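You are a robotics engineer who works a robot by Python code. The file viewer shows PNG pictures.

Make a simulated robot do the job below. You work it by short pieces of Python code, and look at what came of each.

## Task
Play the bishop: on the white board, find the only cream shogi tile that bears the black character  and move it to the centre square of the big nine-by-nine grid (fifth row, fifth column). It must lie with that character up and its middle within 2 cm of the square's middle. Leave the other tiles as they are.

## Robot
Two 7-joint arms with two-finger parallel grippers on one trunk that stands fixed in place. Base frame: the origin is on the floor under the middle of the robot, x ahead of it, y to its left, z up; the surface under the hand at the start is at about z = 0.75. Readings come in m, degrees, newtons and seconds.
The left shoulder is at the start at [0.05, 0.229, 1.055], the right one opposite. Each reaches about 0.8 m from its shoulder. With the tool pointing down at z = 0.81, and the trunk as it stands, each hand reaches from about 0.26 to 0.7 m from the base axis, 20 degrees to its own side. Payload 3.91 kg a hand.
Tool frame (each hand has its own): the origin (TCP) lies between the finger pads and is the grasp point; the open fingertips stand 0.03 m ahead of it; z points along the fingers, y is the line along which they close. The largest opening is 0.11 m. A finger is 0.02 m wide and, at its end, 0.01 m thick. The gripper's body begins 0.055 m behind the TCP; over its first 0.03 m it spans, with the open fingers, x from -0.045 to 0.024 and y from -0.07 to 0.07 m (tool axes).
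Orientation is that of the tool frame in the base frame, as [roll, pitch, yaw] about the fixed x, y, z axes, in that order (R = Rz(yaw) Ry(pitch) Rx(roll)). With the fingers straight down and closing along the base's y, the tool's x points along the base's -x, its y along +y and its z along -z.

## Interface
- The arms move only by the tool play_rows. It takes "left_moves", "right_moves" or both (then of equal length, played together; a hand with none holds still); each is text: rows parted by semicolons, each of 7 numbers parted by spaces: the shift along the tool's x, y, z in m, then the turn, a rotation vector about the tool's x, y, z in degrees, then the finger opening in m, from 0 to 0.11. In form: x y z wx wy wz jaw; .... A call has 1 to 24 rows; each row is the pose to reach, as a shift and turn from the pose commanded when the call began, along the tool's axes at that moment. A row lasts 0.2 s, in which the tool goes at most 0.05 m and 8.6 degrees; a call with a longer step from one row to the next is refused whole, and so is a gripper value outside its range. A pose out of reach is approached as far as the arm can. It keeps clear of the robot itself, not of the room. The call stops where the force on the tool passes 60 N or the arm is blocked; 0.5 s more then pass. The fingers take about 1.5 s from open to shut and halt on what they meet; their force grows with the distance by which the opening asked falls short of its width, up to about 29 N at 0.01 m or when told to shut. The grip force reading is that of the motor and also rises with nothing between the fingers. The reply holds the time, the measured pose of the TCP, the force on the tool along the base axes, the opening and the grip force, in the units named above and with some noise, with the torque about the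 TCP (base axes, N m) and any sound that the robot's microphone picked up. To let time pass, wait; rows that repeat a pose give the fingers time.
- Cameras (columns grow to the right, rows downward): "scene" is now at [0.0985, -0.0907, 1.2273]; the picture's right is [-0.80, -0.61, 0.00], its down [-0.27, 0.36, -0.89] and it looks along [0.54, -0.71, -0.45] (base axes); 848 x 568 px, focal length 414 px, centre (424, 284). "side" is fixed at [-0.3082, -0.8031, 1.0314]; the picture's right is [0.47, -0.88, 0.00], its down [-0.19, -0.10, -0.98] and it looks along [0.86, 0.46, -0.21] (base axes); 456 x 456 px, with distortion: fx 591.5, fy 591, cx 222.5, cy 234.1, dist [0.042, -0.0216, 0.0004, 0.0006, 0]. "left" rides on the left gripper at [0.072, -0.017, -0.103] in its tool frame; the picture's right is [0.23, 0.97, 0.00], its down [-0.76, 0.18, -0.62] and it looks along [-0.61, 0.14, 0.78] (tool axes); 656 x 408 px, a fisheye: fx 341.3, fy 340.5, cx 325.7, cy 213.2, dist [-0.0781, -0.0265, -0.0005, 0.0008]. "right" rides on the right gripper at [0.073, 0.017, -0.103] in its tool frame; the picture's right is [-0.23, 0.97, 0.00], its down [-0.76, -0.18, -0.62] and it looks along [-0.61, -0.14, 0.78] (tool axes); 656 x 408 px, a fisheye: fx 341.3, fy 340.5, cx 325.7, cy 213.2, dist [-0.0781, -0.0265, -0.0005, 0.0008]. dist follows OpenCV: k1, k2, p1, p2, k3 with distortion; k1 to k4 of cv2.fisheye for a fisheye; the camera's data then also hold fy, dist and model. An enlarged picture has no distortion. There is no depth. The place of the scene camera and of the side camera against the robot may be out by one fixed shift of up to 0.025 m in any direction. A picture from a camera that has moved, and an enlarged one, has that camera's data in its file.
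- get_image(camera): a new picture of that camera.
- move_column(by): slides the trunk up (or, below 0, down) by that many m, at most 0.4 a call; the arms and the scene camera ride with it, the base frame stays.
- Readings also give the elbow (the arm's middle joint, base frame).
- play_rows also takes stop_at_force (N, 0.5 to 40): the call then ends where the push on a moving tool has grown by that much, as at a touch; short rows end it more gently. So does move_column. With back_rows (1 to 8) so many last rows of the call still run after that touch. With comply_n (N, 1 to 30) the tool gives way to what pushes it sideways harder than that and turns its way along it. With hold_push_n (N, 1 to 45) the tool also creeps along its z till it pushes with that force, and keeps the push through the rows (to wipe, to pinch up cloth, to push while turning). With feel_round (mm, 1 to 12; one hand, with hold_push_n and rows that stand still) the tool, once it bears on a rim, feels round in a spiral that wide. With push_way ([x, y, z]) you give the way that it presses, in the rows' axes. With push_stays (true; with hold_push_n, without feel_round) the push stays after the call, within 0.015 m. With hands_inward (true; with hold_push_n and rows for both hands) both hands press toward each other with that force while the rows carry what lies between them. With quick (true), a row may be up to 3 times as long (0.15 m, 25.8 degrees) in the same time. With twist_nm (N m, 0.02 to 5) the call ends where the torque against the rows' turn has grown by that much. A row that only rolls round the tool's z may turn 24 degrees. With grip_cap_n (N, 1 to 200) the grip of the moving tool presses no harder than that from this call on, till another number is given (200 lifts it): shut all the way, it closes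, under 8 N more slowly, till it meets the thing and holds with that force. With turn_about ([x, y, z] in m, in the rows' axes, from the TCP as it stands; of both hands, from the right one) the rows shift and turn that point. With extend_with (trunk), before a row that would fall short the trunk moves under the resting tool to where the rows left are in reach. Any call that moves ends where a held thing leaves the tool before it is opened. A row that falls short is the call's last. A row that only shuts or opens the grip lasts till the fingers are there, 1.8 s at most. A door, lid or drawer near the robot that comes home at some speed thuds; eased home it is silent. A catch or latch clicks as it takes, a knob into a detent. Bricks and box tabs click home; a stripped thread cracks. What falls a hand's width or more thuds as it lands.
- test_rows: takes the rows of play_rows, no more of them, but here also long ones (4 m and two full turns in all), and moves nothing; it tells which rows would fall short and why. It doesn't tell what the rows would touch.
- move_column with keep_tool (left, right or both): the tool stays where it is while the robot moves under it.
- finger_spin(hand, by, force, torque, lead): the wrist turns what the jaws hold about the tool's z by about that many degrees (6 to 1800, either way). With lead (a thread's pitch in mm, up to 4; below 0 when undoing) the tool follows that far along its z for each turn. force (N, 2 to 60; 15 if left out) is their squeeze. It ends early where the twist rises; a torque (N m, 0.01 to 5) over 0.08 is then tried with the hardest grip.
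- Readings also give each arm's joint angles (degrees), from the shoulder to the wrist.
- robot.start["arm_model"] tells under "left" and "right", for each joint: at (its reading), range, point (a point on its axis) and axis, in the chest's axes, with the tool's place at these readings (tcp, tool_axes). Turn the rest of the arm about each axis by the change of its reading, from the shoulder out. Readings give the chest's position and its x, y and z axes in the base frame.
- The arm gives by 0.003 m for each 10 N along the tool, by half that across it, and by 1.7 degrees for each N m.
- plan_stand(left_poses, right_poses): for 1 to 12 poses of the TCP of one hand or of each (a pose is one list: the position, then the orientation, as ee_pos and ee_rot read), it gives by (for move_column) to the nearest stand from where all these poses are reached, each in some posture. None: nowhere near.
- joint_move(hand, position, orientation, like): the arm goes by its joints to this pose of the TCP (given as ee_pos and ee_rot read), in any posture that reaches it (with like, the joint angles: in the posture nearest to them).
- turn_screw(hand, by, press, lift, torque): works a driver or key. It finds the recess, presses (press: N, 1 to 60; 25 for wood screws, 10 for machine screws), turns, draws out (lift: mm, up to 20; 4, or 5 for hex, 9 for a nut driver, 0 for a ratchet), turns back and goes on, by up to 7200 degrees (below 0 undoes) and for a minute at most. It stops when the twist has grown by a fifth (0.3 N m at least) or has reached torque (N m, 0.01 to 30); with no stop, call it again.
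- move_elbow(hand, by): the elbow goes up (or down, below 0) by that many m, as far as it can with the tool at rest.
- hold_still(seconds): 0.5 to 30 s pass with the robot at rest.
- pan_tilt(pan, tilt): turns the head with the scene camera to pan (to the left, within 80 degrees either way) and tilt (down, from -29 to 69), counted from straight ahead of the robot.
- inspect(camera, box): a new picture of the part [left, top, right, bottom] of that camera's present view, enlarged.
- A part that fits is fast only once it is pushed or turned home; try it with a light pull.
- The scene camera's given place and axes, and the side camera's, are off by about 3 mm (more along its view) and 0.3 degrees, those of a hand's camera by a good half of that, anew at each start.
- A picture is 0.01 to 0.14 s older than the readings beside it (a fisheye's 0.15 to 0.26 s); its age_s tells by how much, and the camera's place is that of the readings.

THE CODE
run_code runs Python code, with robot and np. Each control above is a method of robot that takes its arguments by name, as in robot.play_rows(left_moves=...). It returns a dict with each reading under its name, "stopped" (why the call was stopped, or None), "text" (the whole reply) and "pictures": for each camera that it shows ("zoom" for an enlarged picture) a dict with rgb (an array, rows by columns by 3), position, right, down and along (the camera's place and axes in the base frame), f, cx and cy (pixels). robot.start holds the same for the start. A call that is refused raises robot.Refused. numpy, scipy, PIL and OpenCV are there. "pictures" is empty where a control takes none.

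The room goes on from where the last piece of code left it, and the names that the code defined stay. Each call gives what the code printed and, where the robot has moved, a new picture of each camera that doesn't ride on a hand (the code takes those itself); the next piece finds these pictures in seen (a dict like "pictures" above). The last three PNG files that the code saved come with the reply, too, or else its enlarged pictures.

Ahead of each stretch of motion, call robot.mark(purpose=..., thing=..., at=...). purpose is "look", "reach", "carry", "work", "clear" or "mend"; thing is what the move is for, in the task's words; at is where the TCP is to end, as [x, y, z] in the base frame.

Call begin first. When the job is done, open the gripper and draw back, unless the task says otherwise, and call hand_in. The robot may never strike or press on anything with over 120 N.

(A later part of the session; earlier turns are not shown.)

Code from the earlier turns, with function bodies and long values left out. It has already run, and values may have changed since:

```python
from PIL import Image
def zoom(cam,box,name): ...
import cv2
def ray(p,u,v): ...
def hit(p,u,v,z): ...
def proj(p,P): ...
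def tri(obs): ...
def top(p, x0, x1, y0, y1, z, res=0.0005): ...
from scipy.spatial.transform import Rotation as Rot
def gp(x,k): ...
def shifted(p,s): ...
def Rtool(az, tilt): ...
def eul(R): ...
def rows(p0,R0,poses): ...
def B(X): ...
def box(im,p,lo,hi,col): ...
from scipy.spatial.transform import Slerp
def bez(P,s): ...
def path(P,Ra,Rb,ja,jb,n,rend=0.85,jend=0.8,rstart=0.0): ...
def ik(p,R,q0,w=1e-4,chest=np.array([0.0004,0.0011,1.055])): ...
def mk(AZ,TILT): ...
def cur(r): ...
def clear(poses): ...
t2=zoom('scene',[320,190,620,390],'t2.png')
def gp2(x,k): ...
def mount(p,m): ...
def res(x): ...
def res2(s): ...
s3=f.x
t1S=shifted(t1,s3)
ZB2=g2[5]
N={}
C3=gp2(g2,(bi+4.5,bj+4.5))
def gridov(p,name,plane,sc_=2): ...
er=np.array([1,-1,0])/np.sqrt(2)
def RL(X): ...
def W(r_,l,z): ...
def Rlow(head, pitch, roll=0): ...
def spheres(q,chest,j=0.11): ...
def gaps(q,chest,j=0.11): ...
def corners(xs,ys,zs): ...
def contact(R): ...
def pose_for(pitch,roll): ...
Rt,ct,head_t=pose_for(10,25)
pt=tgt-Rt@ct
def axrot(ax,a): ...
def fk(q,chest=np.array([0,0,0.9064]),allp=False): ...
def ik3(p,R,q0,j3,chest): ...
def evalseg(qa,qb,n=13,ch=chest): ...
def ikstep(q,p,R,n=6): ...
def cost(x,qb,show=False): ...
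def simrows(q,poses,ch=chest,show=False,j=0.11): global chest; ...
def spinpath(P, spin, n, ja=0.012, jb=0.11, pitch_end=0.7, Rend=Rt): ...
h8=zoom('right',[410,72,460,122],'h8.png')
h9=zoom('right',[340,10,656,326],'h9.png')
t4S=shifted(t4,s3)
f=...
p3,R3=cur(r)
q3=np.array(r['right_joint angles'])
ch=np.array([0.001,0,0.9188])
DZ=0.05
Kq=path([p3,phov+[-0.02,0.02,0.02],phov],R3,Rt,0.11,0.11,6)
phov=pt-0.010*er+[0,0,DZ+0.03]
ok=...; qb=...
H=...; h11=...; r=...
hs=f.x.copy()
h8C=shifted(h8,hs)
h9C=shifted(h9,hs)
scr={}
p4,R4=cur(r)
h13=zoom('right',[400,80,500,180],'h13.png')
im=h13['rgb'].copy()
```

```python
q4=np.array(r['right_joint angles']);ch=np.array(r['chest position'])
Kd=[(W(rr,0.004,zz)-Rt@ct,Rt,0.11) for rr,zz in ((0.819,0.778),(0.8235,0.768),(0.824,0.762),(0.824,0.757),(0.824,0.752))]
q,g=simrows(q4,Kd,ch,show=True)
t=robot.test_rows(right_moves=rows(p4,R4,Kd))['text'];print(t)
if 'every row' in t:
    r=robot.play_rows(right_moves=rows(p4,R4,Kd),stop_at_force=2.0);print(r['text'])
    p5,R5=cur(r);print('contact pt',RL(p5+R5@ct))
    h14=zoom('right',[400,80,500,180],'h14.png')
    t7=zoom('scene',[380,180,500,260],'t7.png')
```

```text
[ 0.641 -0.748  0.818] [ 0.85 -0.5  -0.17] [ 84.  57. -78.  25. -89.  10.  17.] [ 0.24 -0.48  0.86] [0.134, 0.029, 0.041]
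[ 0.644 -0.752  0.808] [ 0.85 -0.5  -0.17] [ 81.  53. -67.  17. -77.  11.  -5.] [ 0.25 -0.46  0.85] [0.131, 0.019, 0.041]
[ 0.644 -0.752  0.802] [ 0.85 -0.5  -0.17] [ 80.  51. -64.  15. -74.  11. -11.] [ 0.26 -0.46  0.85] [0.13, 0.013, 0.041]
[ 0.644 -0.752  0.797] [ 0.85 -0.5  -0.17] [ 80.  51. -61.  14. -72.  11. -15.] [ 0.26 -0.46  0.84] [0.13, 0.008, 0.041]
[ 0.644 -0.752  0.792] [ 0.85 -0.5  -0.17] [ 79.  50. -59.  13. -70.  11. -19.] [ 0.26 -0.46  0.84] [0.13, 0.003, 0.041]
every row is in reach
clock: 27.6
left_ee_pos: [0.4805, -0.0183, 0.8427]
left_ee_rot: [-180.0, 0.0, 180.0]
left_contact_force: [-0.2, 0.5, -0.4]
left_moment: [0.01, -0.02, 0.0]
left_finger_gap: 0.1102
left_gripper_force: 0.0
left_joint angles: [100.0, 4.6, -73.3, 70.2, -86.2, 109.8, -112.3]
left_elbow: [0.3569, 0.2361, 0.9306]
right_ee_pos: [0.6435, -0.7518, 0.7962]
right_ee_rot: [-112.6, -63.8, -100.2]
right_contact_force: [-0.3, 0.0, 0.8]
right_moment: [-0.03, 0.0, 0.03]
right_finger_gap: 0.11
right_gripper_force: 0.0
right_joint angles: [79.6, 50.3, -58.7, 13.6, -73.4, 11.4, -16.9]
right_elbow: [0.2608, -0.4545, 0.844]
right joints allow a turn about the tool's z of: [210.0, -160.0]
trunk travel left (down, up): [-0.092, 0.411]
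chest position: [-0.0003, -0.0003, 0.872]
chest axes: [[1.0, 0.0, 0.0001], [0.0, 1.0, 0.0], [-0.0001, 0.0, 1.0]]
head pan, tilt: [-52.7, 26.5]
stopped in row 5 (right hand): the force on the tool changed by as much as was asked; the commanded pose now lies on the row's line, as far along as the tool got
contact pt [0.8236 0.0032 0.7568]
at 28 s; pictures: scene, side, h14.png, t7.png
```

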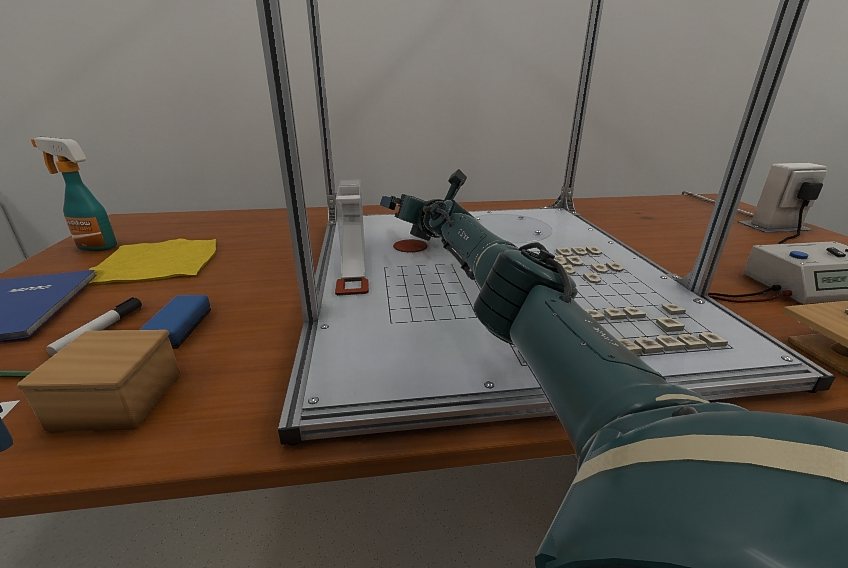

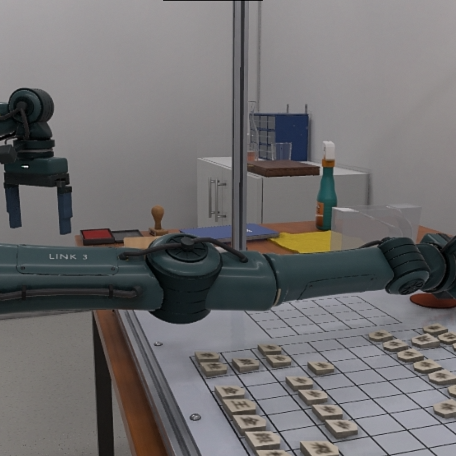

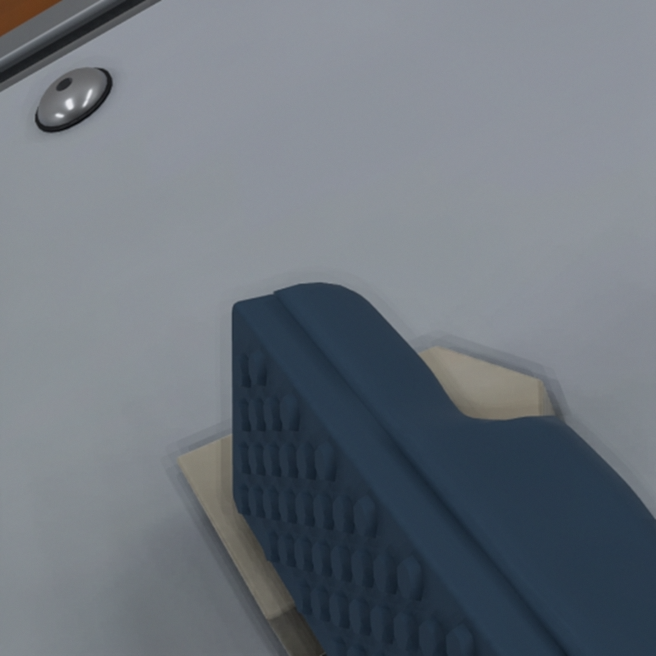

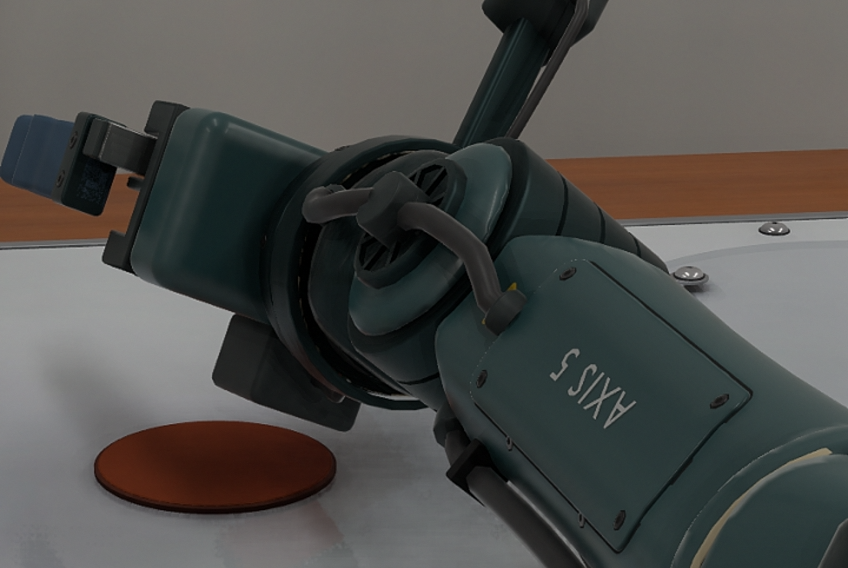

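```python
def tilepts(p,pts):
    return {n:RL(hit(p,*a,ZB2+z)) for n,a,z in pts}
print(tilepts(h14,[('base far',(178,458),0.009),('base near',(269,619),0.009),('sh far',(436,346),0.005),('tip',(541,380),0.0047)]))
q5=np.array(r['right_joint angles']);ch=np.array(r['chest position'])
c5=p5+R5@contact(R5)
def dragpath(p_,R_,c_end,R_end,n,j=0.11,still=3):
    c_=p_+R_@contact(R_);sl=Slerp([0,1],Rot.from_matrix([R_,R_end]));out=[(p_,R_,j)]*still
    for i in range(1,n+1):
        t=i/n;e=0.5*t+0.5*(3*t*t-2*t**3);R=sl(e).as_matrix();c=c_+e*(c_end-c_);out.append((c-R@contact(R),R,j))
    return out
Re=Rlow(-32,28,22)
Kd=dragpath(p5,R5,W(0.783,0.012,c5[2]),Re,14)
q,g=simrows(q5,Kd[2::2],ch,show=True)
t=robot.test_rows(right_moves=rows(p5,R5,Kd))['text'];print(t)
if 'every row' in t:
    r=robot.play_rows(right_moves=rows(p5,R5,Kd),hold_push_n=3,push_way=[float(x) for x in R5.T@np.array([0,0,-1.])]);print(r['text'])
    p6,R6=cur(r);print('contact pt',RL(p6+R6@contact(R6)))
    h15=zoom('right',[380,50,520,190],'h15.png')
    t8=zoom('scene',[380,180,500,260],'t8.png')
```

```text
{'base far': array([0.8365, 0.0181, 0.7576]), 'base near': array([0.8124, 0.0121, 0.7576]), 'sh far': array([ 0.8417, -0.0061,  0.7536]), 'tip': array([ 0.8325, -0.0133,  0.7533])}
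[ 0.644 -0.752  0.796] [ 0.85 -0.5  -0.17] [ 79.  52. -61.  16. -75.  11. -12.] [ 0.25 -0.46  0.84] [0.131, 0.008, 0.041]
[ 0.642 -0.749  0.797] [ 0.84 -0.5  -0.2 ] [ 81.  54. -72.  21. -84.  11.   6.] [ 0.25 -0.47  0.85] [0.131, 0.008, 0.04]
[ 0.641 -0.745  0.797] [ 0.83 -0.5  -0.25] [ 83.  56. -80.  25. -92.  13.  20.] [ 0.24 -0.48  0.85] [0.132, 0.008, 0.037]
[ 0.639 -0.74   0.798] [ 0.82 -0.49 -0.3 ] [ 86.  57. -84.  28. -98.  16.  28.] [ 0.23 -0.48  0.86] [0.133, 0.009, 0.034]
[ 0.637 -0.734  0.798] [ 0.8  -0.49 -0.35] [  87.   58.  -85.   30. -101.   21.   31.] [ 0.23 -0.48  0.87] [0.134, 0.009, 0.031]
[ 0.635 -0.729  0.799] [ 0.78 -0.48 -0.4 ] [  89.   58.  -86.   31. -102.   25.   33.] [ 0.23 -0.48  0.87] [0.136, 0.009, 0.028]
[ 0.634 -0.725  0.799] [ 0.76 -0.47 -0.44] [  90.   58.  -87.   31. -102.   29.   33.] [ 0.23 -0.48  0.87] [0.137, 0.009, 0.026]
[ 0.633 -0.722  0.799] [ 0.75 -0.47 -0.47] [  91.   58.  -87.   31. -102.   31.   32.] [ 0.23 -0.48  0.88] [0.138, 0.01, 0.023]
every row is in reach
clock: 31.5
left_ee_pos: [0.4804, -0.0181, 0.843]
left_ee_rot: [-180.0, 0.0, 180.0]
left_contact_force: [0.0, -0.1, -0.1]
left_moment: [0.0, 0.0, 0.01]
left_finger_gap: 0.1102
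left_gripper_force: 0.0
left_joint angles: [100.0, 4.6, -73.3, 70.1, -86.2, 109.8, -112.3]
left_elbow: [0.3569, 0.2361, 0.9306]
right_ee_pos: [0.6349, -0.7217, 0.8004]
right_ee_rot: [-144.7, -54.8, -72.9]
right_contact_force: [-0.4, -0.3, 3.2]
right_moment: [-0.13, 0.1, 0.01]
right_finger_gap: 0.1099
right_gripper_force: 0.1
right_joint angles: [90.6, 57.0, -84.9, 29.7, -102.4, 31.4, 31.0]
right_elbow: [0.2331, -0.4797, 0.8776]
right joints allow a turn about the tool's z of: [140.0, -200.0]
trunk travel left (down, up): [-0.092, 0.411]
chest position: [-0.0004, -0.0001, 0.872]
chest axes: [[1.0, 0.0, 0.0003], [0.0, 1.0, -0.0004], [-0.0003, 0.0004, 1.0]]
head pan, tilt: [-52.7, 26.5]
contact pt [0.784  0.0138 0.758 ]
at 32 s; pictures: scene, side, h15.png, t8.png
```

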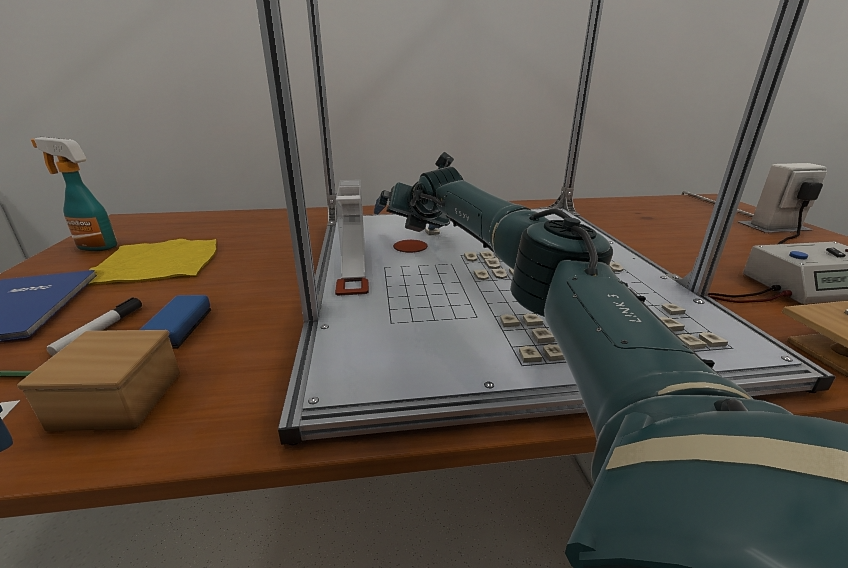

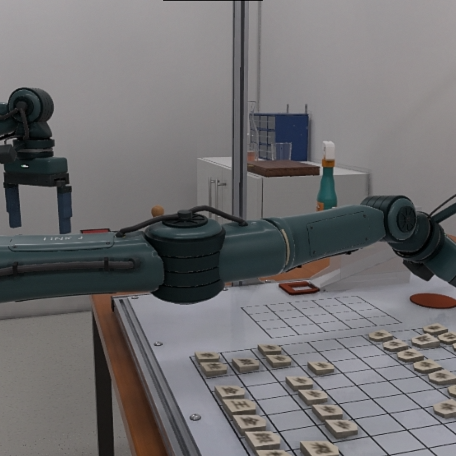

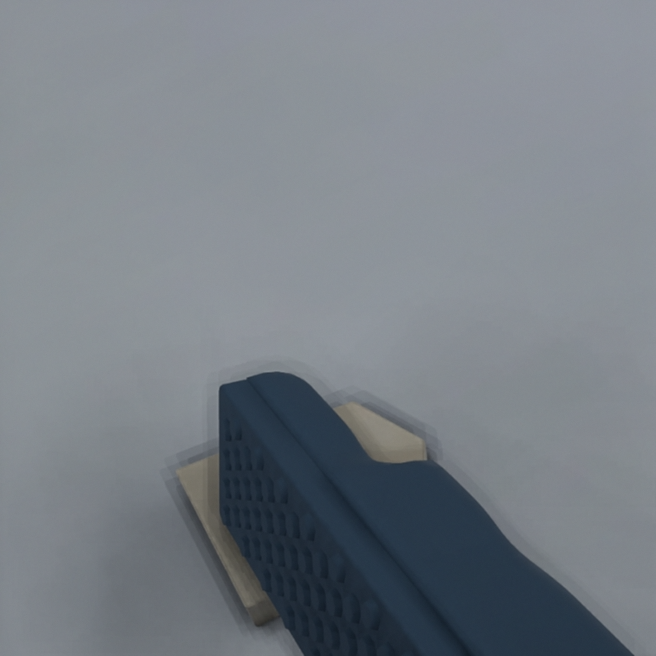

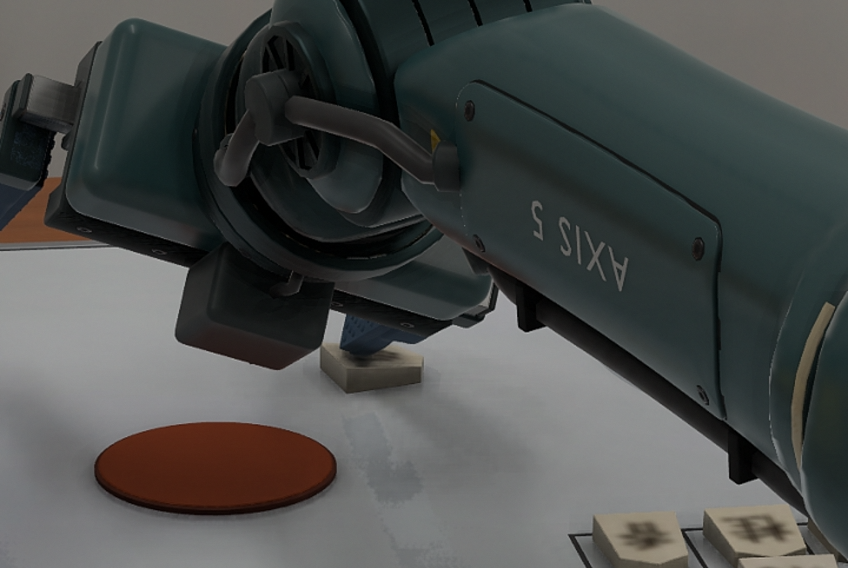

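```python
tp=tilepts(h15,[('base far',(177,471),0.009),('base near',(247,609),0.009),('sh far',(353,403),0.005),('tip',(422,440),0.0047)]);print(tp)
b=(tp['base far']+tp['base near'])/2;ax=tp['tip']-b;th=np.degrees(np.arctan2(ax[1],ax[0]))-45;print('tile axis heading',th,'mid',(b+tp['tip'])/2)
print('tool y heading',np.degrees(np.arctan2(R6[1,1],R6[0,1])),'dip',np.degrees(np.arcsin(-R6[2,1])))
print('red disc',RL(hit(shifted(t2,s3),257,205,ZB2+0.002)),'edge',RL(hit(shifted(t2,s3),304,205,ZB2+0.002)))
for nm,uv in(('lance L base',(391,284)),('pawn L base',(437,372))):print(nm,RL(hit(t4S,*uv,ZB2+0.008)))
print('centre',RL(C3))
def Rup(yhead,dip):
    y=np.array([np.cos(np.radians(yhead))*np.cos(np.radians(dip)),np.sin(np.radians(yhead))*np.cos(np.radians(dip)),-np.sin(np.radians(dip))])
    x=np.array([np.cos(np.radians(yhead+90)),np.sin(np.radians(yhead+90)),0]);return np.stack([x,y,np.cross(x,y)],1)
Ru=Rup(-120,15);print(Ru.round(2),np.degrees(Rot.from_matrix(R6.T@Ru).magnitude()))
cc=np.array([-0.0075,0.0625,0.0275])
def cpt(R): return cc-0.0025*R[2]
q6=np.array(r['right_joint angles']);c6=p6+R6@cpt(R6)
sl=Slerp([0,1],Rot.from_matrix([R6,Ru]));K2=[(p6,R6,0.11)];n=23
for i in range(1,n+1):
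    t=i/n;e=0.5*t+0.5*(3*t*t-2*t**3);R=sl(e).as_matrix()
    rr=0.784+(0.565-0.784)*(0.62*e+0.38*e*e);ll=np.interp(rr,[0.565,0.62,0.68,0.75,0.784],[0.009,0.009,0.006,0.005,RL(c6)[1]])
    K2.append((W(rr,ll,c6[2])-R@cpt(R),R,0.11))
q,g=simrows(q6,K2[::2]+[K2[-1]],ch,show=True)
print(robot.test_rows(right_moves=rows(p6,R6,K2))['text'])
```

```text
{'base far': array([0.7952, 0.0265, 0.7576]), 'base near': array([0.7712, 0.0218, 0.7576]), 'sh far': array([0.7985, 0.0024, 0.7536]), 'tip': array([ 0.7897, -0.0041,  0.7533])}
tile axis heading -122.04241990590695 mid [0.78645  0.010025 0.75545 ]
tool y heading -132.84757762344987 dip 19.456786592690584
red disc [0.7129 0.064  0.7506] edge [0.7087 0.0309 0.7506]
lance L base [ 0.6488 -0.0284  0.7566]
pawn L base [ 0.57   -0.0284  0.7566]
centre [ 0.4857 -0.1583  0.7486]
[[ 0.87 -0.48  0.13]
 [-0.5  -0.84  0.22]
 [ 0.   -0.26 -0.97]] 65.07330055328067
[ 0.635 -0.722  0.8  ] [ 0.75 -0.47 -0.47] [  91.   57.  -85.   30. -103.   31.   31.] [ 0.24 -0.48  0.88] [0.136, 0.011, 0.022]
[ 0.629 -0.718  0.801] [ 0.74 -0.43 -0.52] [  91.   58.  -84.   31. -100.   36.   27.] [ 0.23 -0.48  0.88] [0.143, 0.011, 0.019]
[ 0.619 -0.713  0.802] [ 0.72 -0.38 -0.58] [ 93.  59. -83.  31. -97.  41.  23.] [ 0.23 -0.48  0.88] [0.154, 0.011, 0.018]
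[ 0.607 -0.707  0.802] [ 0.69 -0.32 -0.65] [ 94.  59. -82.  31. -95.  48.  18.] [ 0.22 -0.49  0.89] [0.169, 0.011, 0.022]
[ 0.596 -0.695  0.803] [ 0.65 -0.25 -0.72] [ 96.  59. -82.  30. -93.  56.  15.] [ 0.22 -0.49  0.89] [0.185, 0.011, 0.021]
[ 0.583 -0.682  0.804] [ 0.59 -0.17 -0.79] [ 98.  59. -82.  30. -92.  64.  12.] [ 0.22 -0.48  0.9 ] [0.198, 0.011, 0.02]
[ 0.568 -0.666  0.804] [ 0.52 -0.1  -0.85] [100.  59. -82.  30. -91.  72.  10.] [ 0.22 -0.48  0.9 ] [0.198, 0.011, 0.02]
[ 0.552 -0.649  0.804] [ 0.44 -0.02 -0.9 ] [101.  59. -83.  31. -90.  80.   9.] [ 0.22 -0.48  0.91] [0.189, 0.01, 0.019]
[ 0.537 -0.631  0.804] [ 0.36  0.05 -0.93] [102.  60. -83.  33. -89.  87.   9.] [ 0.22 -0.49  0.91] [0.173, 0.01, 0.017]
[ 0.521 -0.613  0.804] [ 0.28  0.12 -0.95] [102.  61. -83.  35. -88.  93.  10.] [ 0.22 -0.49  0.91] [0.151, 0.009, 0.016]
[ 0.506 -0.598  0.804] [ 0.21  0.17 -0.96] [102.  62. -83.  39. -86.  98.  11.] [ 0.21 -0.49  0.91] [0.132, 0.009, 0.018]
[ 0.494 -0.585  0.803] [ 0.15  0.21 -0.97] [102.  63. -83.  41. -85. 102.  12.] [ 0.2  -0.5   0.91] [0.118, 0.008, 0.03]
[ 0.489 -0.58   0.803] [ 0.13  0.22 -0.97] [102.  63. -83.  43. -84. 103.  12.] [ 0.2  -0.5   0.91] [0.113, 0.008, 0.036]
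every row is in reach
at 32 s; pictures: scene, side
```

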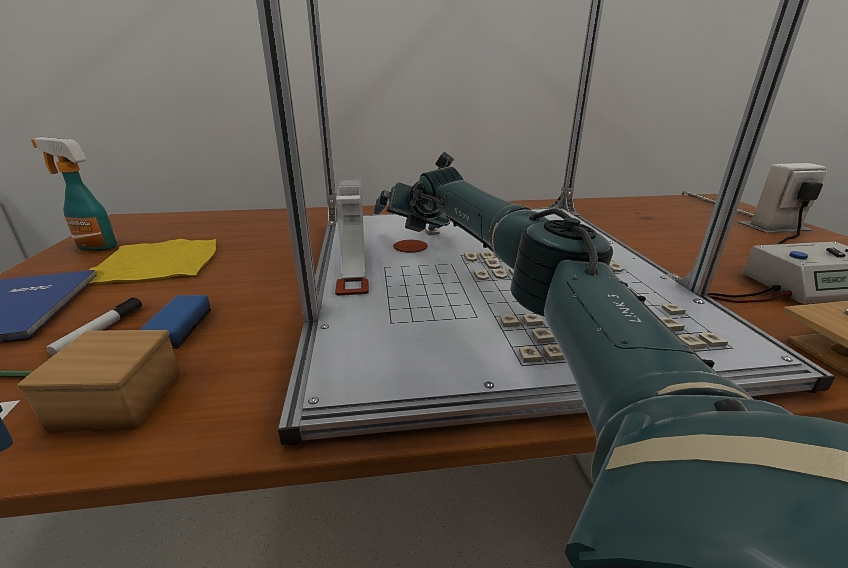

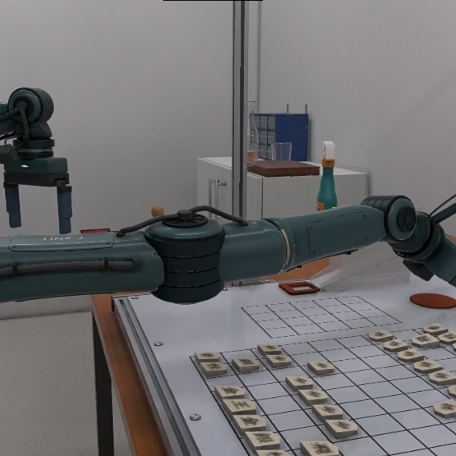

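```python
def slide(pa,Ra,poses,push=3):
    return robot.play_rows(right_moves=rows(pa,Ra,poses),hold_push_n=push,push_way=[float(x) for x in Ra.T@np.array([0,0,-1.])])
r=slide(p6,R6,K2[1:13]);print(r['text'])
p7,R7=cur(r);print('contact pt',RL(p7+R7@cpt(R7)))
h16=zoom('right',[380,50,520,190],'h16.png')
t9=zoom('scene',[380,200,500,280],'t9.png')
```

```text
clock: 34.4
left_ee_pos: [0.4806, -0.0183, 0.8428]
left_ee_rot: [-180.0, 0.0, 180.0]
left_contact_force: [0.6, 0.5, 0.2]
left_moment: [-0.01, 0.0, 0.03]
left_finger_gap: 0.1102
left_gripper_force: 0.0
left_joint angles: [100.0, 4.6, -73.3, 70.1, -86.2, 109.8, -112.3]
left_elbow: [0.3569, 0.2361, 0.9306]
right_ee_pos: [0.5688, -0.6649, 0.8015]
right_ee_rot: [-162.4, -27.0, -44.9]
right_contact_force: [-0.1, 1.0, -0.1]
right_moment: [0.02, 0.01, 0.0]
right_finger_gap: 0.1098
right_gripper_force: 0.0
right_joint angles: [99.5, 58.9, -81.7, 29.6, -90.9, 72.4, 10.0]
right_elbow: [0.2226, -0.4835, 0.9054]
right joints allow a turn about the tool's z of: [160.0, -180.0]
trunk travel left (down, up): [-0.092, 0.411]
chest position: [-0.0001, -0.0003, 0.872]
chest axes: [[1.0, 0.0, -0.0001], [0.0, 1.0, 0.0], [0.0001, 0.0, 1.0]]
head pan, tilt: [-52.7, 26.5]
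contact pt [0.689  0.0074 0.7554]
at 34 s; pictures: scene, side, h16.png, t9.png
```

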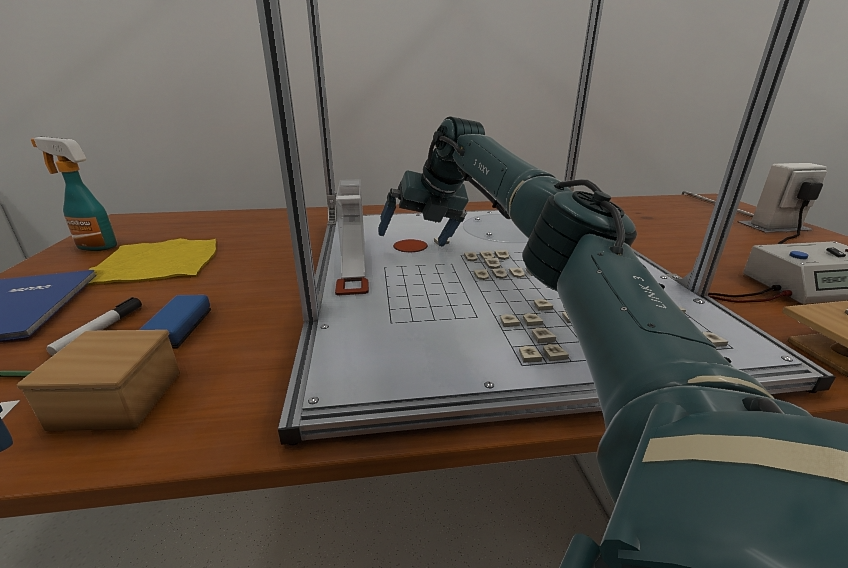

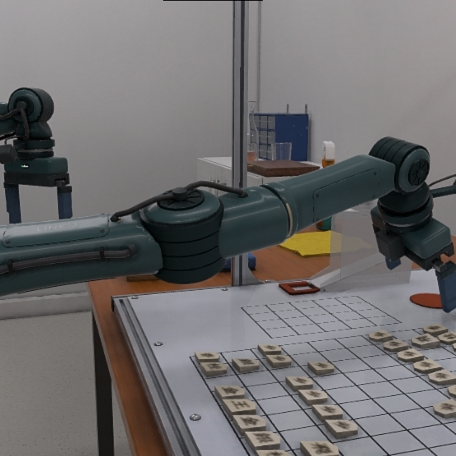

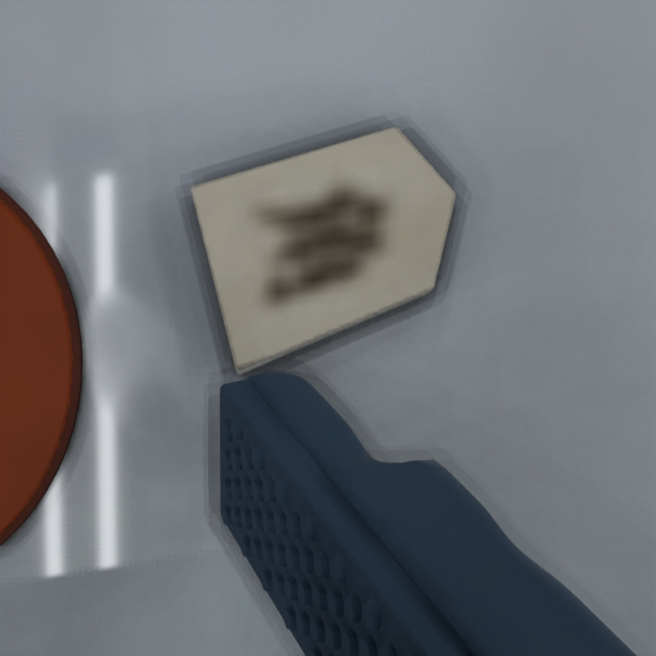

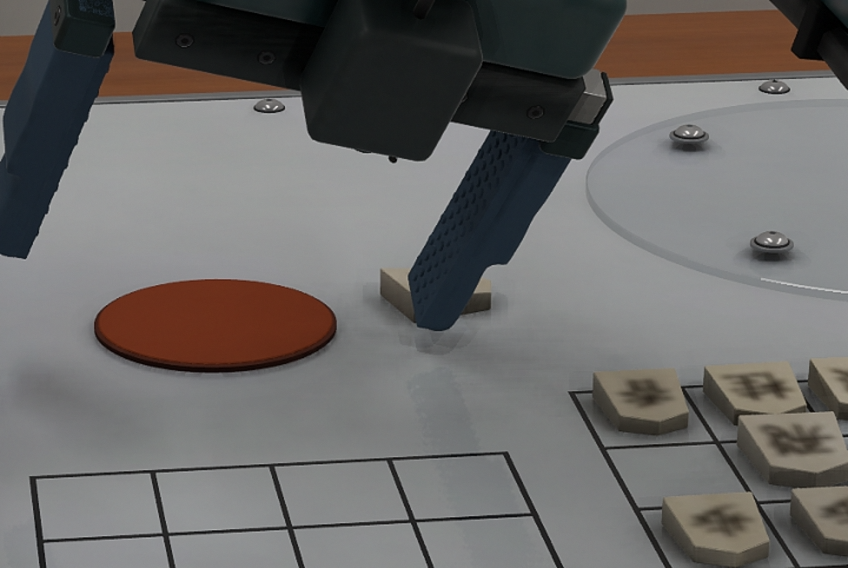

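```python
ZB2=0.75
tp=tilepts(h16,[('base far',(192,187),0.009),('base near',(237,366),0.009),('sh far',(397,127),0.005),('tip',(455,193),0.0047),('sh near',(433,288),0.005)]);print(tp)
print('disc edge by hand cam',RL(hit(h16,81,350,ZB2+0.002)))
e_=tp['sh far']-tp['base far'];print('far side heading',np.degrees(np.arctan2(e_[1],e_[0]))-45)
def low(R): # middle of the fingers' lower end edge
    return np.array([-0.0075,0,0.0275])-0.0025*R[2]
PIT=43;JG=0.006
# edge of the tile as the leaning face meets it
k=1/np.tan(np.radians(PIT))
a_=tp['base far'][:2]+[(0.009-0.002)*k,0];b_=tp['sh far'][:2]+[(0.005-0.002)*k,0]
e_=b_-a_;hd=np.degrees(np.arctan2(e_[1],e_[0]))-45+90;m_=(a_+b_)/2;print('head',hd,'mid',m_)
Rh=Rlow(hd,PIT,0)
hk=W(m_[0]+0.005,m_[1],0.752)
ph_=hk-Rh@low(Rh);print(ph_)
q7=np.array(r['right_joint angles'])
Ka=path([p7,p7+[0,0,0.03],ph_+[0.0,0.0,0.035],ph_+[0,0,0.016]],R7,Rh,0.11,JG,11,rstart=0.08,rend=0.85,jend=0.75)+[(ph_+[0,0,z],Rh,JG) for z in(0.009,0.003,0)]
for p_,R_,j_ in Ka:
    pts=[p_+R_@np.array([x,sg*(j_/2+yy),0.03]) for x in(-0.01,0.01) for sg in(-1,1) for yy in(0,0.01)];lo=min(pts,key=lambda v:v[2]);print(RL(lo),round(j_,3),end=' | ')
q,g=simrows(q7,Ka[::2]+[Ka[-1]],ch,show=True)
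t=robot.test_rows(right_moves=rows(p7,R7,Ka))['text'];print(t)
```

```text
{'base far': array([0.731 , 0.0177, 0.759 ]), 'base near': array([0.7083, 0.0119, 0.759 ]), 'sh far': array([ 0.735, -0.006,  0.755]), 'tip': array([ 0.7265, -0.0127,  0.7547]), 'sh near': array([ 0.7157, -0.0109,  0.755 ])}
disc edge by hand cam [0.713  0.0331 0.752 ]
far side heading -125.42010795798795
head -45.69978320289175 mid [0.73836184 0.00585   ]
[ 0.56929843 -0.73976625  0.77874011]
[0.6877 0.0114 0.7599] 0.097 | [0.6896 0.0143 0.768 ] 0.085 | [0.6949 0.0136 0.7755] 0.072 | [0.702  0.0112 0.7803] 0.06 | [0.71   0.0081 0.7828] 0.047 | [0.7183 0.0051 0.7835] 0.034 | [0.7264 0.0025 0.7825] 0.022 | [0.7337 0.001  0.7801] 0.009 | [0.7396 0.0127 0.7761] 0.006 | [0.7427 0.0096 0.7711] 0.006 | [0.7435 0.0088 0.767 ] 0.006 | [0.7435 0.0088 0.76  ] 0.006 | [0.7435 0.0088 0.754 ] 0.006 | [0.7435 0.0088 0.751 ] 0.006 | [ 0.569 -0.665  0.806] [ 0.52 -0.09 -0.85] [100.  58. -82.  29. -91.  73.  10.] [ 0.23 -0.48  0.91] [0.197, 0.013, 0.025]
[ 0.569 -0.676  0.816] [ 0.53 -0.17 -0.83] [101.  59. -83.  31. -95.  70.  12.] [ 0.22 -0.48  0.91] [0.196, 0.029, 0.045]
[ 0.569 -0.697  0.817] [ 0.53 -0.3  -0.79] [ 101.   61.  -86.   35. -100.   65.   16.] [ 0.22 -0.49  0.91] [0.196, 0.036, 0.062]
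[ 0.569 -0.718  0.812] [ 0.52 -0.43 -0.73] [ 100.   62.  -89.   38. -107.   59.   22.] [ 0.21 -0.49  0.9 ] [0.192, 0.036, 0.069]
[ 0.569 -0.734  0.804] [ 0.51 -0.52 -0.68] [  99.   63.  -91.   39. -112.   54.   27.] [ 0.21 -0.5   0.9 ] [0.191, 0.029, 0.075]
[ 0.569 -0.74   0.795] [ 0.51 -0.52 -0.68] [  97.   62.  -91.   37. -111.   52.   26.] [ 0.21 -0.49  0.89] [0.196, 0.02, 0.079]
[ 0.569 -0.74   0.782] [ 0.51 -0.52 -0.68] [  96.   62.  -91.   37. -111.   51.   27.] [ 0.21 -0.49  0.89] [0.196, 0.007, 0.079]
[ 0.569 -0.74   0.779] [ 0.51 -0.52 -0.68] [  95.   63.  -91.   37. -111.   51.   27.] [ 0.21 -0.49  0.89] [0.196, 0.004, 0.079]
every row is in reach
at 34 s; pictures: scene, side
```

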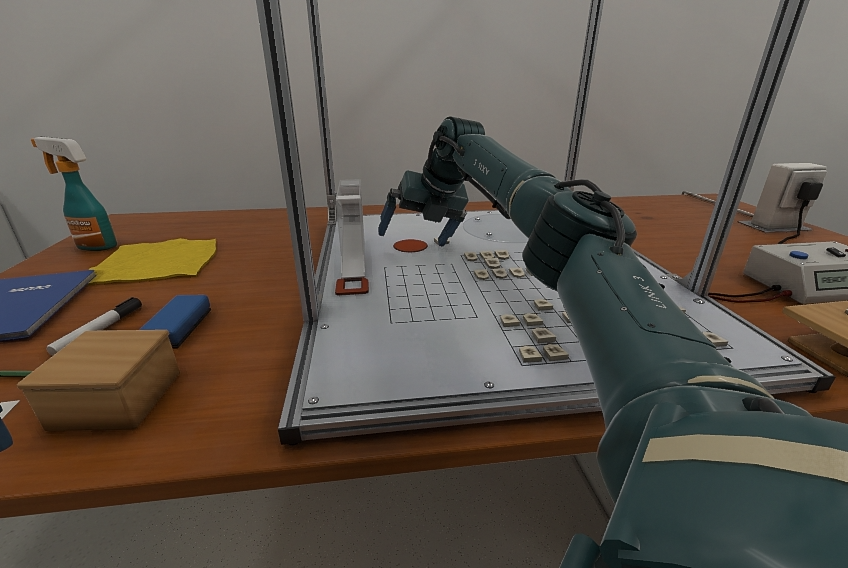

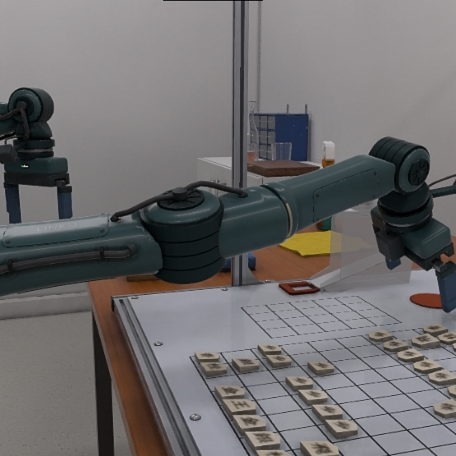

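```python
robot.mark(purpose='mend',thing='the bishop tile (角): get the fingertips behind it',at=[float(x) for x in ph_])
r=robot.play_rows(right_moves=rows(p7,R7,Ka[:-2]));p8,R8=cur(r);print(r['stopped'],RL(p8+R8@low(R8)),r['right_finger_gap'],r['right_contact_force'])
if r['stopped'] is None:
    r=robot.play_rows(right_moves=rows(p8,R8,[((p8+ph_)/2,Rh,JG),(ph_,Rh,JG)]),stop_at_force=2.5);print(r['text'])
    p8,R8=cur(r);print(RL(p8+R8@low(R8)))
h17=zoom('right',[250,70,410,230],'h17.png')
t10=zoom('scene',[400,210,480,265],'t10.png')
```

```text
None [0.7411 0.0043 0.7604] 0.054 [0.4, 0.0, 0.2]
clock: 38.4
left_ee_pos: [0.4806, -0.0183, 0.8428]
left_ee_rot: [-180.0, 0.0, 180.0]
left_contact_force: [0.4, 0.2, -0.2]
left_moment: [-0.01, 0.01, 0.01]
left_finger_gap: 0.1102
left_gripper_force: 0.0
left_joint angles: [100.0, 4.6, -73.3, 70.1, -86.2, 109.8, -112.3]
left_elbow: [0.3569, 0.2361, 0.9306]
right_ee_pos: [0.5715, -0.7415, 0.7804]
right_ee_rot: [-180.0, -46.7, -45.9]
right_contact_force: [1.0, 0.4, 0.3]
right_moment: [-0.01, 0.0, 0.0]
right_finger_gap: 0.034
right_gripper_force: 0.2
right_joint angles: [95.1, 61.5, -89.8, 35.2, -110.6, 51.0, 25.2]
right_elbow: [0.2155, -0.4924, 0.8849]
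right joints allow a turn about the tool's z of: [150.0, -190.0]
trunk travel left (down, up): [-0.092, 0.411]
chest position: [-0.0002, -0.0003, 0.872]
chest axes: [[1.0, 0.0, 0.0], [0.0, 1.0, 0.0], [0.0, 0.0, 1.0]]
head pan, tilt: [-52.7, 26.5]
[0.746  0.0061 0.7536]
at 39 s; pictures: scene, side, h17.png, t10.png
```

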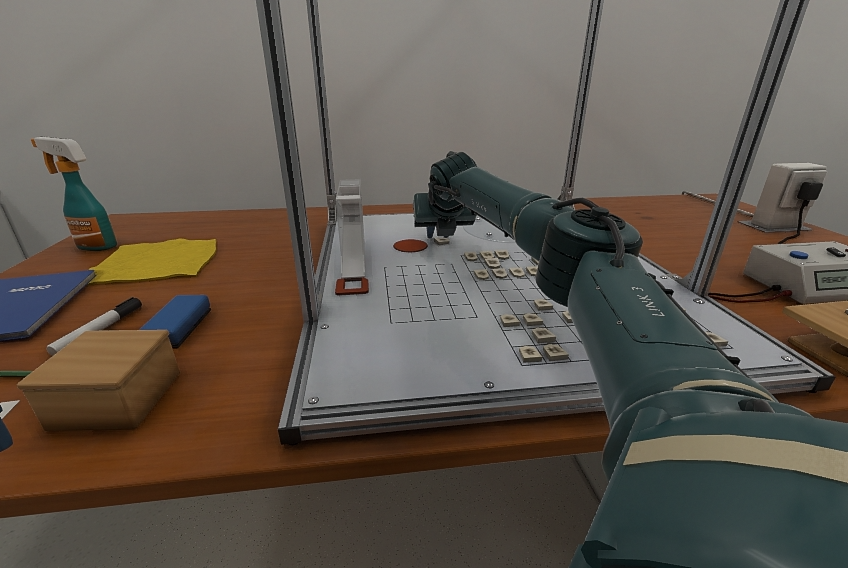

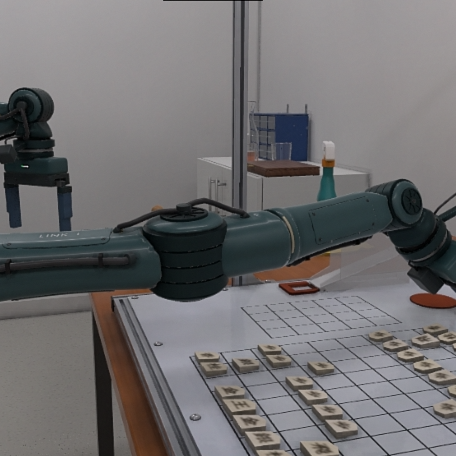

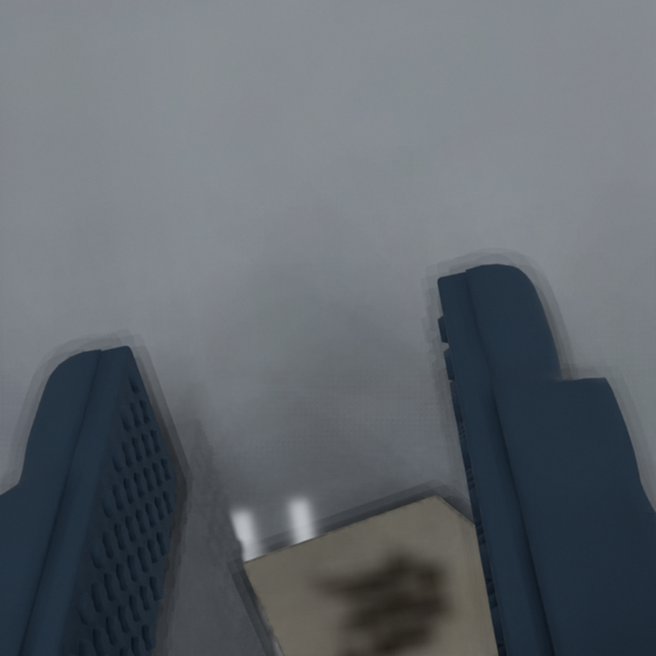

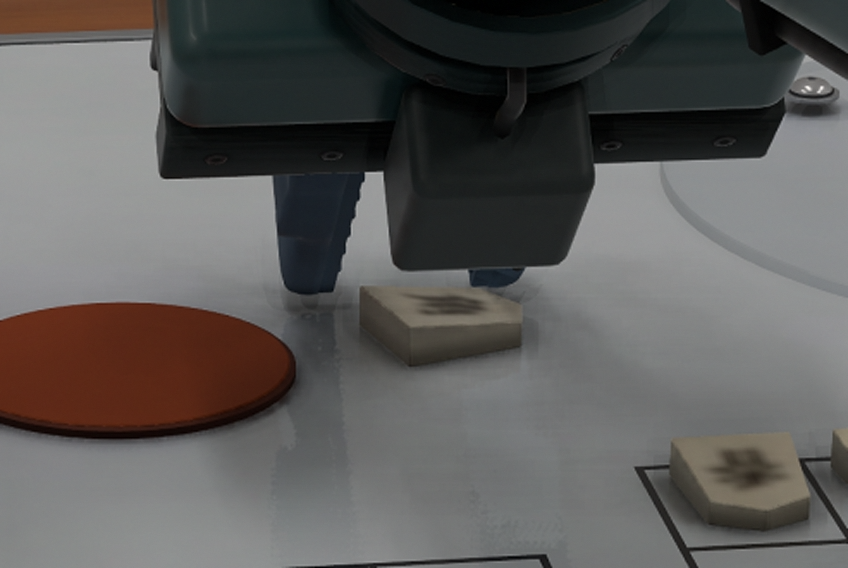

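```python
h18=zoom('right',[250,70,410,230],'h18.png')
t11=zoom('scene',[400,210,480,265],'t11.png')
print(tilepts(h17,[('base far',(245,563),0.009),('sh far',(436,496),0.005)]))
```

```text
{'base far': array([0.7336, 0.0152, 0.759 ]), 'sh far': array([ 0.7378, -0.0083,  0.755 ])}
at 39 s; pictures: h18.png, t11.png
```

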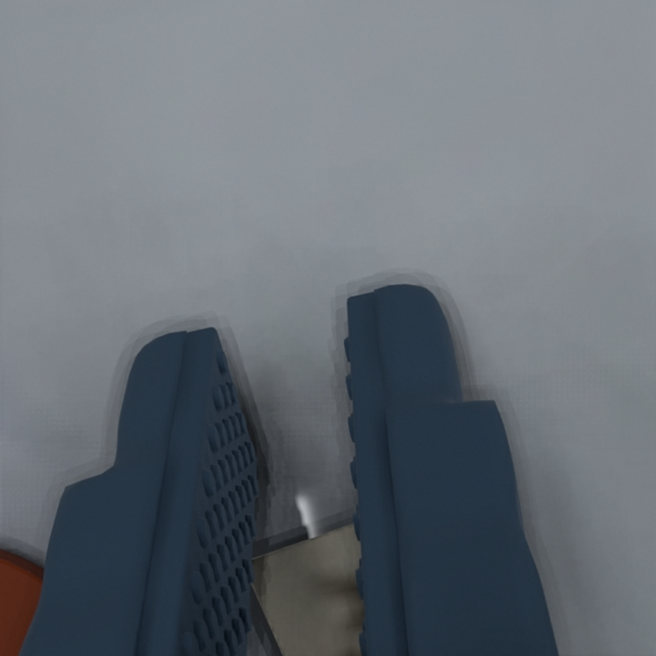

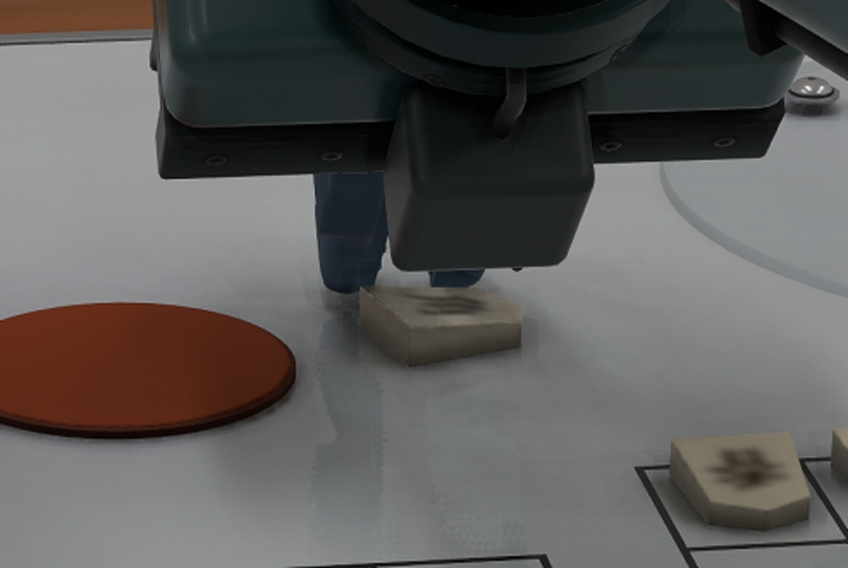

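```python
q8=np.array(r['right_joint angles'])
ZP=0.7523
def pushpose(rr,ll,hd,pit):
    R=Rlow(hd,pit,0);return (W(rr,ll,ZP)-R@low(R),R,JG)
KA=[pushpose(0.745,0.0048,-45.8,43.3),pushpose(0.743,0.004,-45.8,43.5)]
n=18
for i in range(1,n+1):
    t=i/n;e=0.4*t+0.6*(3*t*t-2*t**3);rr=0.743+(0.615-0.743)*e
    s=np.clip((0.70-rr)/(0.70-0.615),0,1)
    ll=0.004+0.009*(3*s*s-2*s**3);hd=-45.8-6*np.sin(np.pi*s)*1.0
    KA.append(pushpose(rr,ll,hd,43.5+(73-43.5)*e))
q,g=simrows(q8,KA[::4]+[KA[-1]],ch,show=True)
t=robot.test_rows(right_moves=rows(p8,R8,KA))['text'];print(t)
if 'every row' in t:
    robot.mark(purpose='mend',thing='the bishop tile (角): draw it back within reach',at=[float(x) for x in KA[-1][0]])
    r=robot.play_rows(right_moves=rows(p8,R8,KA),grip_cap_n=200);print(r['text'])
    p9,R9=cur(r);print(RL(p9+R9@low(R9)))
    h19=zoom('right',[250,70,410,230],'h19.png')
    t12=zoom('scene',[415,235,495,290],'t12.png')
    s12=zoom('side',[360,275,450,345],'s12.png')
```

```text
[ 0.57  -0.742  0.779] [ 0.51 -0.52 -0.69] [  95.   62.  -90.   36. -111.   51.   25.] [ 0.21 -0.49  0.89] [0.197, 0.004, 0.08]
[ 0.559 -0.732  0.78 ] [ 0.48 -0.49 -0.73] [  96.   64.  -90.   40. -110.   56.   26.] [ 0.2  -0.5   0.89] [0.195, 0.004, 0.081]
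[ 0.539 -0.712  0.781] [ 0.4  -0.43 -0.81] [  99.   66.  -90.   45. -109.   66.   27.] [ 0.19 -0.5   0.89] [0.19, 0.004, 0.081]
[ 0.519 -0.686  0.783] [ 0.29 -0.36 -0.89] [ 101.   66.  -90.   48. -108.   77.   34.] [ 0.19 -0.5   0.9 ] [0.175, 0.004, 0.074]
[ 0.502 -0.663  0.783] [ 0.23 -0.26 -0.94] [ 102.   68.  -90.   51. -104.   85.   31.] [ 0.18 -0.51  0.9 ] [0.174, 0.003, 0.072]
[ 0.493 -0.654  0.783] [ 0.2  -0.21 -0.96] [ 102.   68.  -89.   52. -102.   88.   28.] [ 0.18 -0.51  0.9 ] [0.176, 0.003, 0.073]
every row is in reach
clock: 43.9
left_ee_pos: [0.4807, -0.0183, 0.8428]
left_ee_rot: [-180.0, 0.0, 180.0]
left_contact_force: [-0.6, -0.3, 0.3]
left_moment: [-0.03, -0.02, 0.02]
left_finger_gap: 0.1102
left_gripper_force: 0.1
left_joint angles: [100.0, 4.6, -73.3, 70.1, -86.2, 109.8, -112.3]
left_elbow: [0.3569, 0.2361, 0.9306]
right_ee_pos: [0.4921, -0.6554, 0.781]
right_ee_rot: [179.9, -17.2, -45.4]
right_contact_force: [0.3, -0.3, 0.4]
right_moment: [-0.01, 0.04, -0.02]
right_finger_gap: 0.0068
right_gripper_force: 0.0
right_joint angles: [101.7, 68.6, -88.0, 52.0, -102.8, 87.6, 27.7]
right_elbow: [0.1797, -0.5101, 0.8988]
right joints allow a turn about the tool's z of: [140.0, -200.0]
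trunk travel left (down, up): [-0.092, 0.411]
chest position: [-0.0001, -0.0003, 0.872]
chest axes: [[1.0, -0.0001, -0.0002], [0.0001, 1.0, -0.0001], [0.0002, 0.0001, 1.0]]
head pan, tilt: [-52.7, 26.5]
[0.6151 0.011  0.75  ]
at 44 s; pictures: scene, side, h19.png, t12.png, s12.png
```

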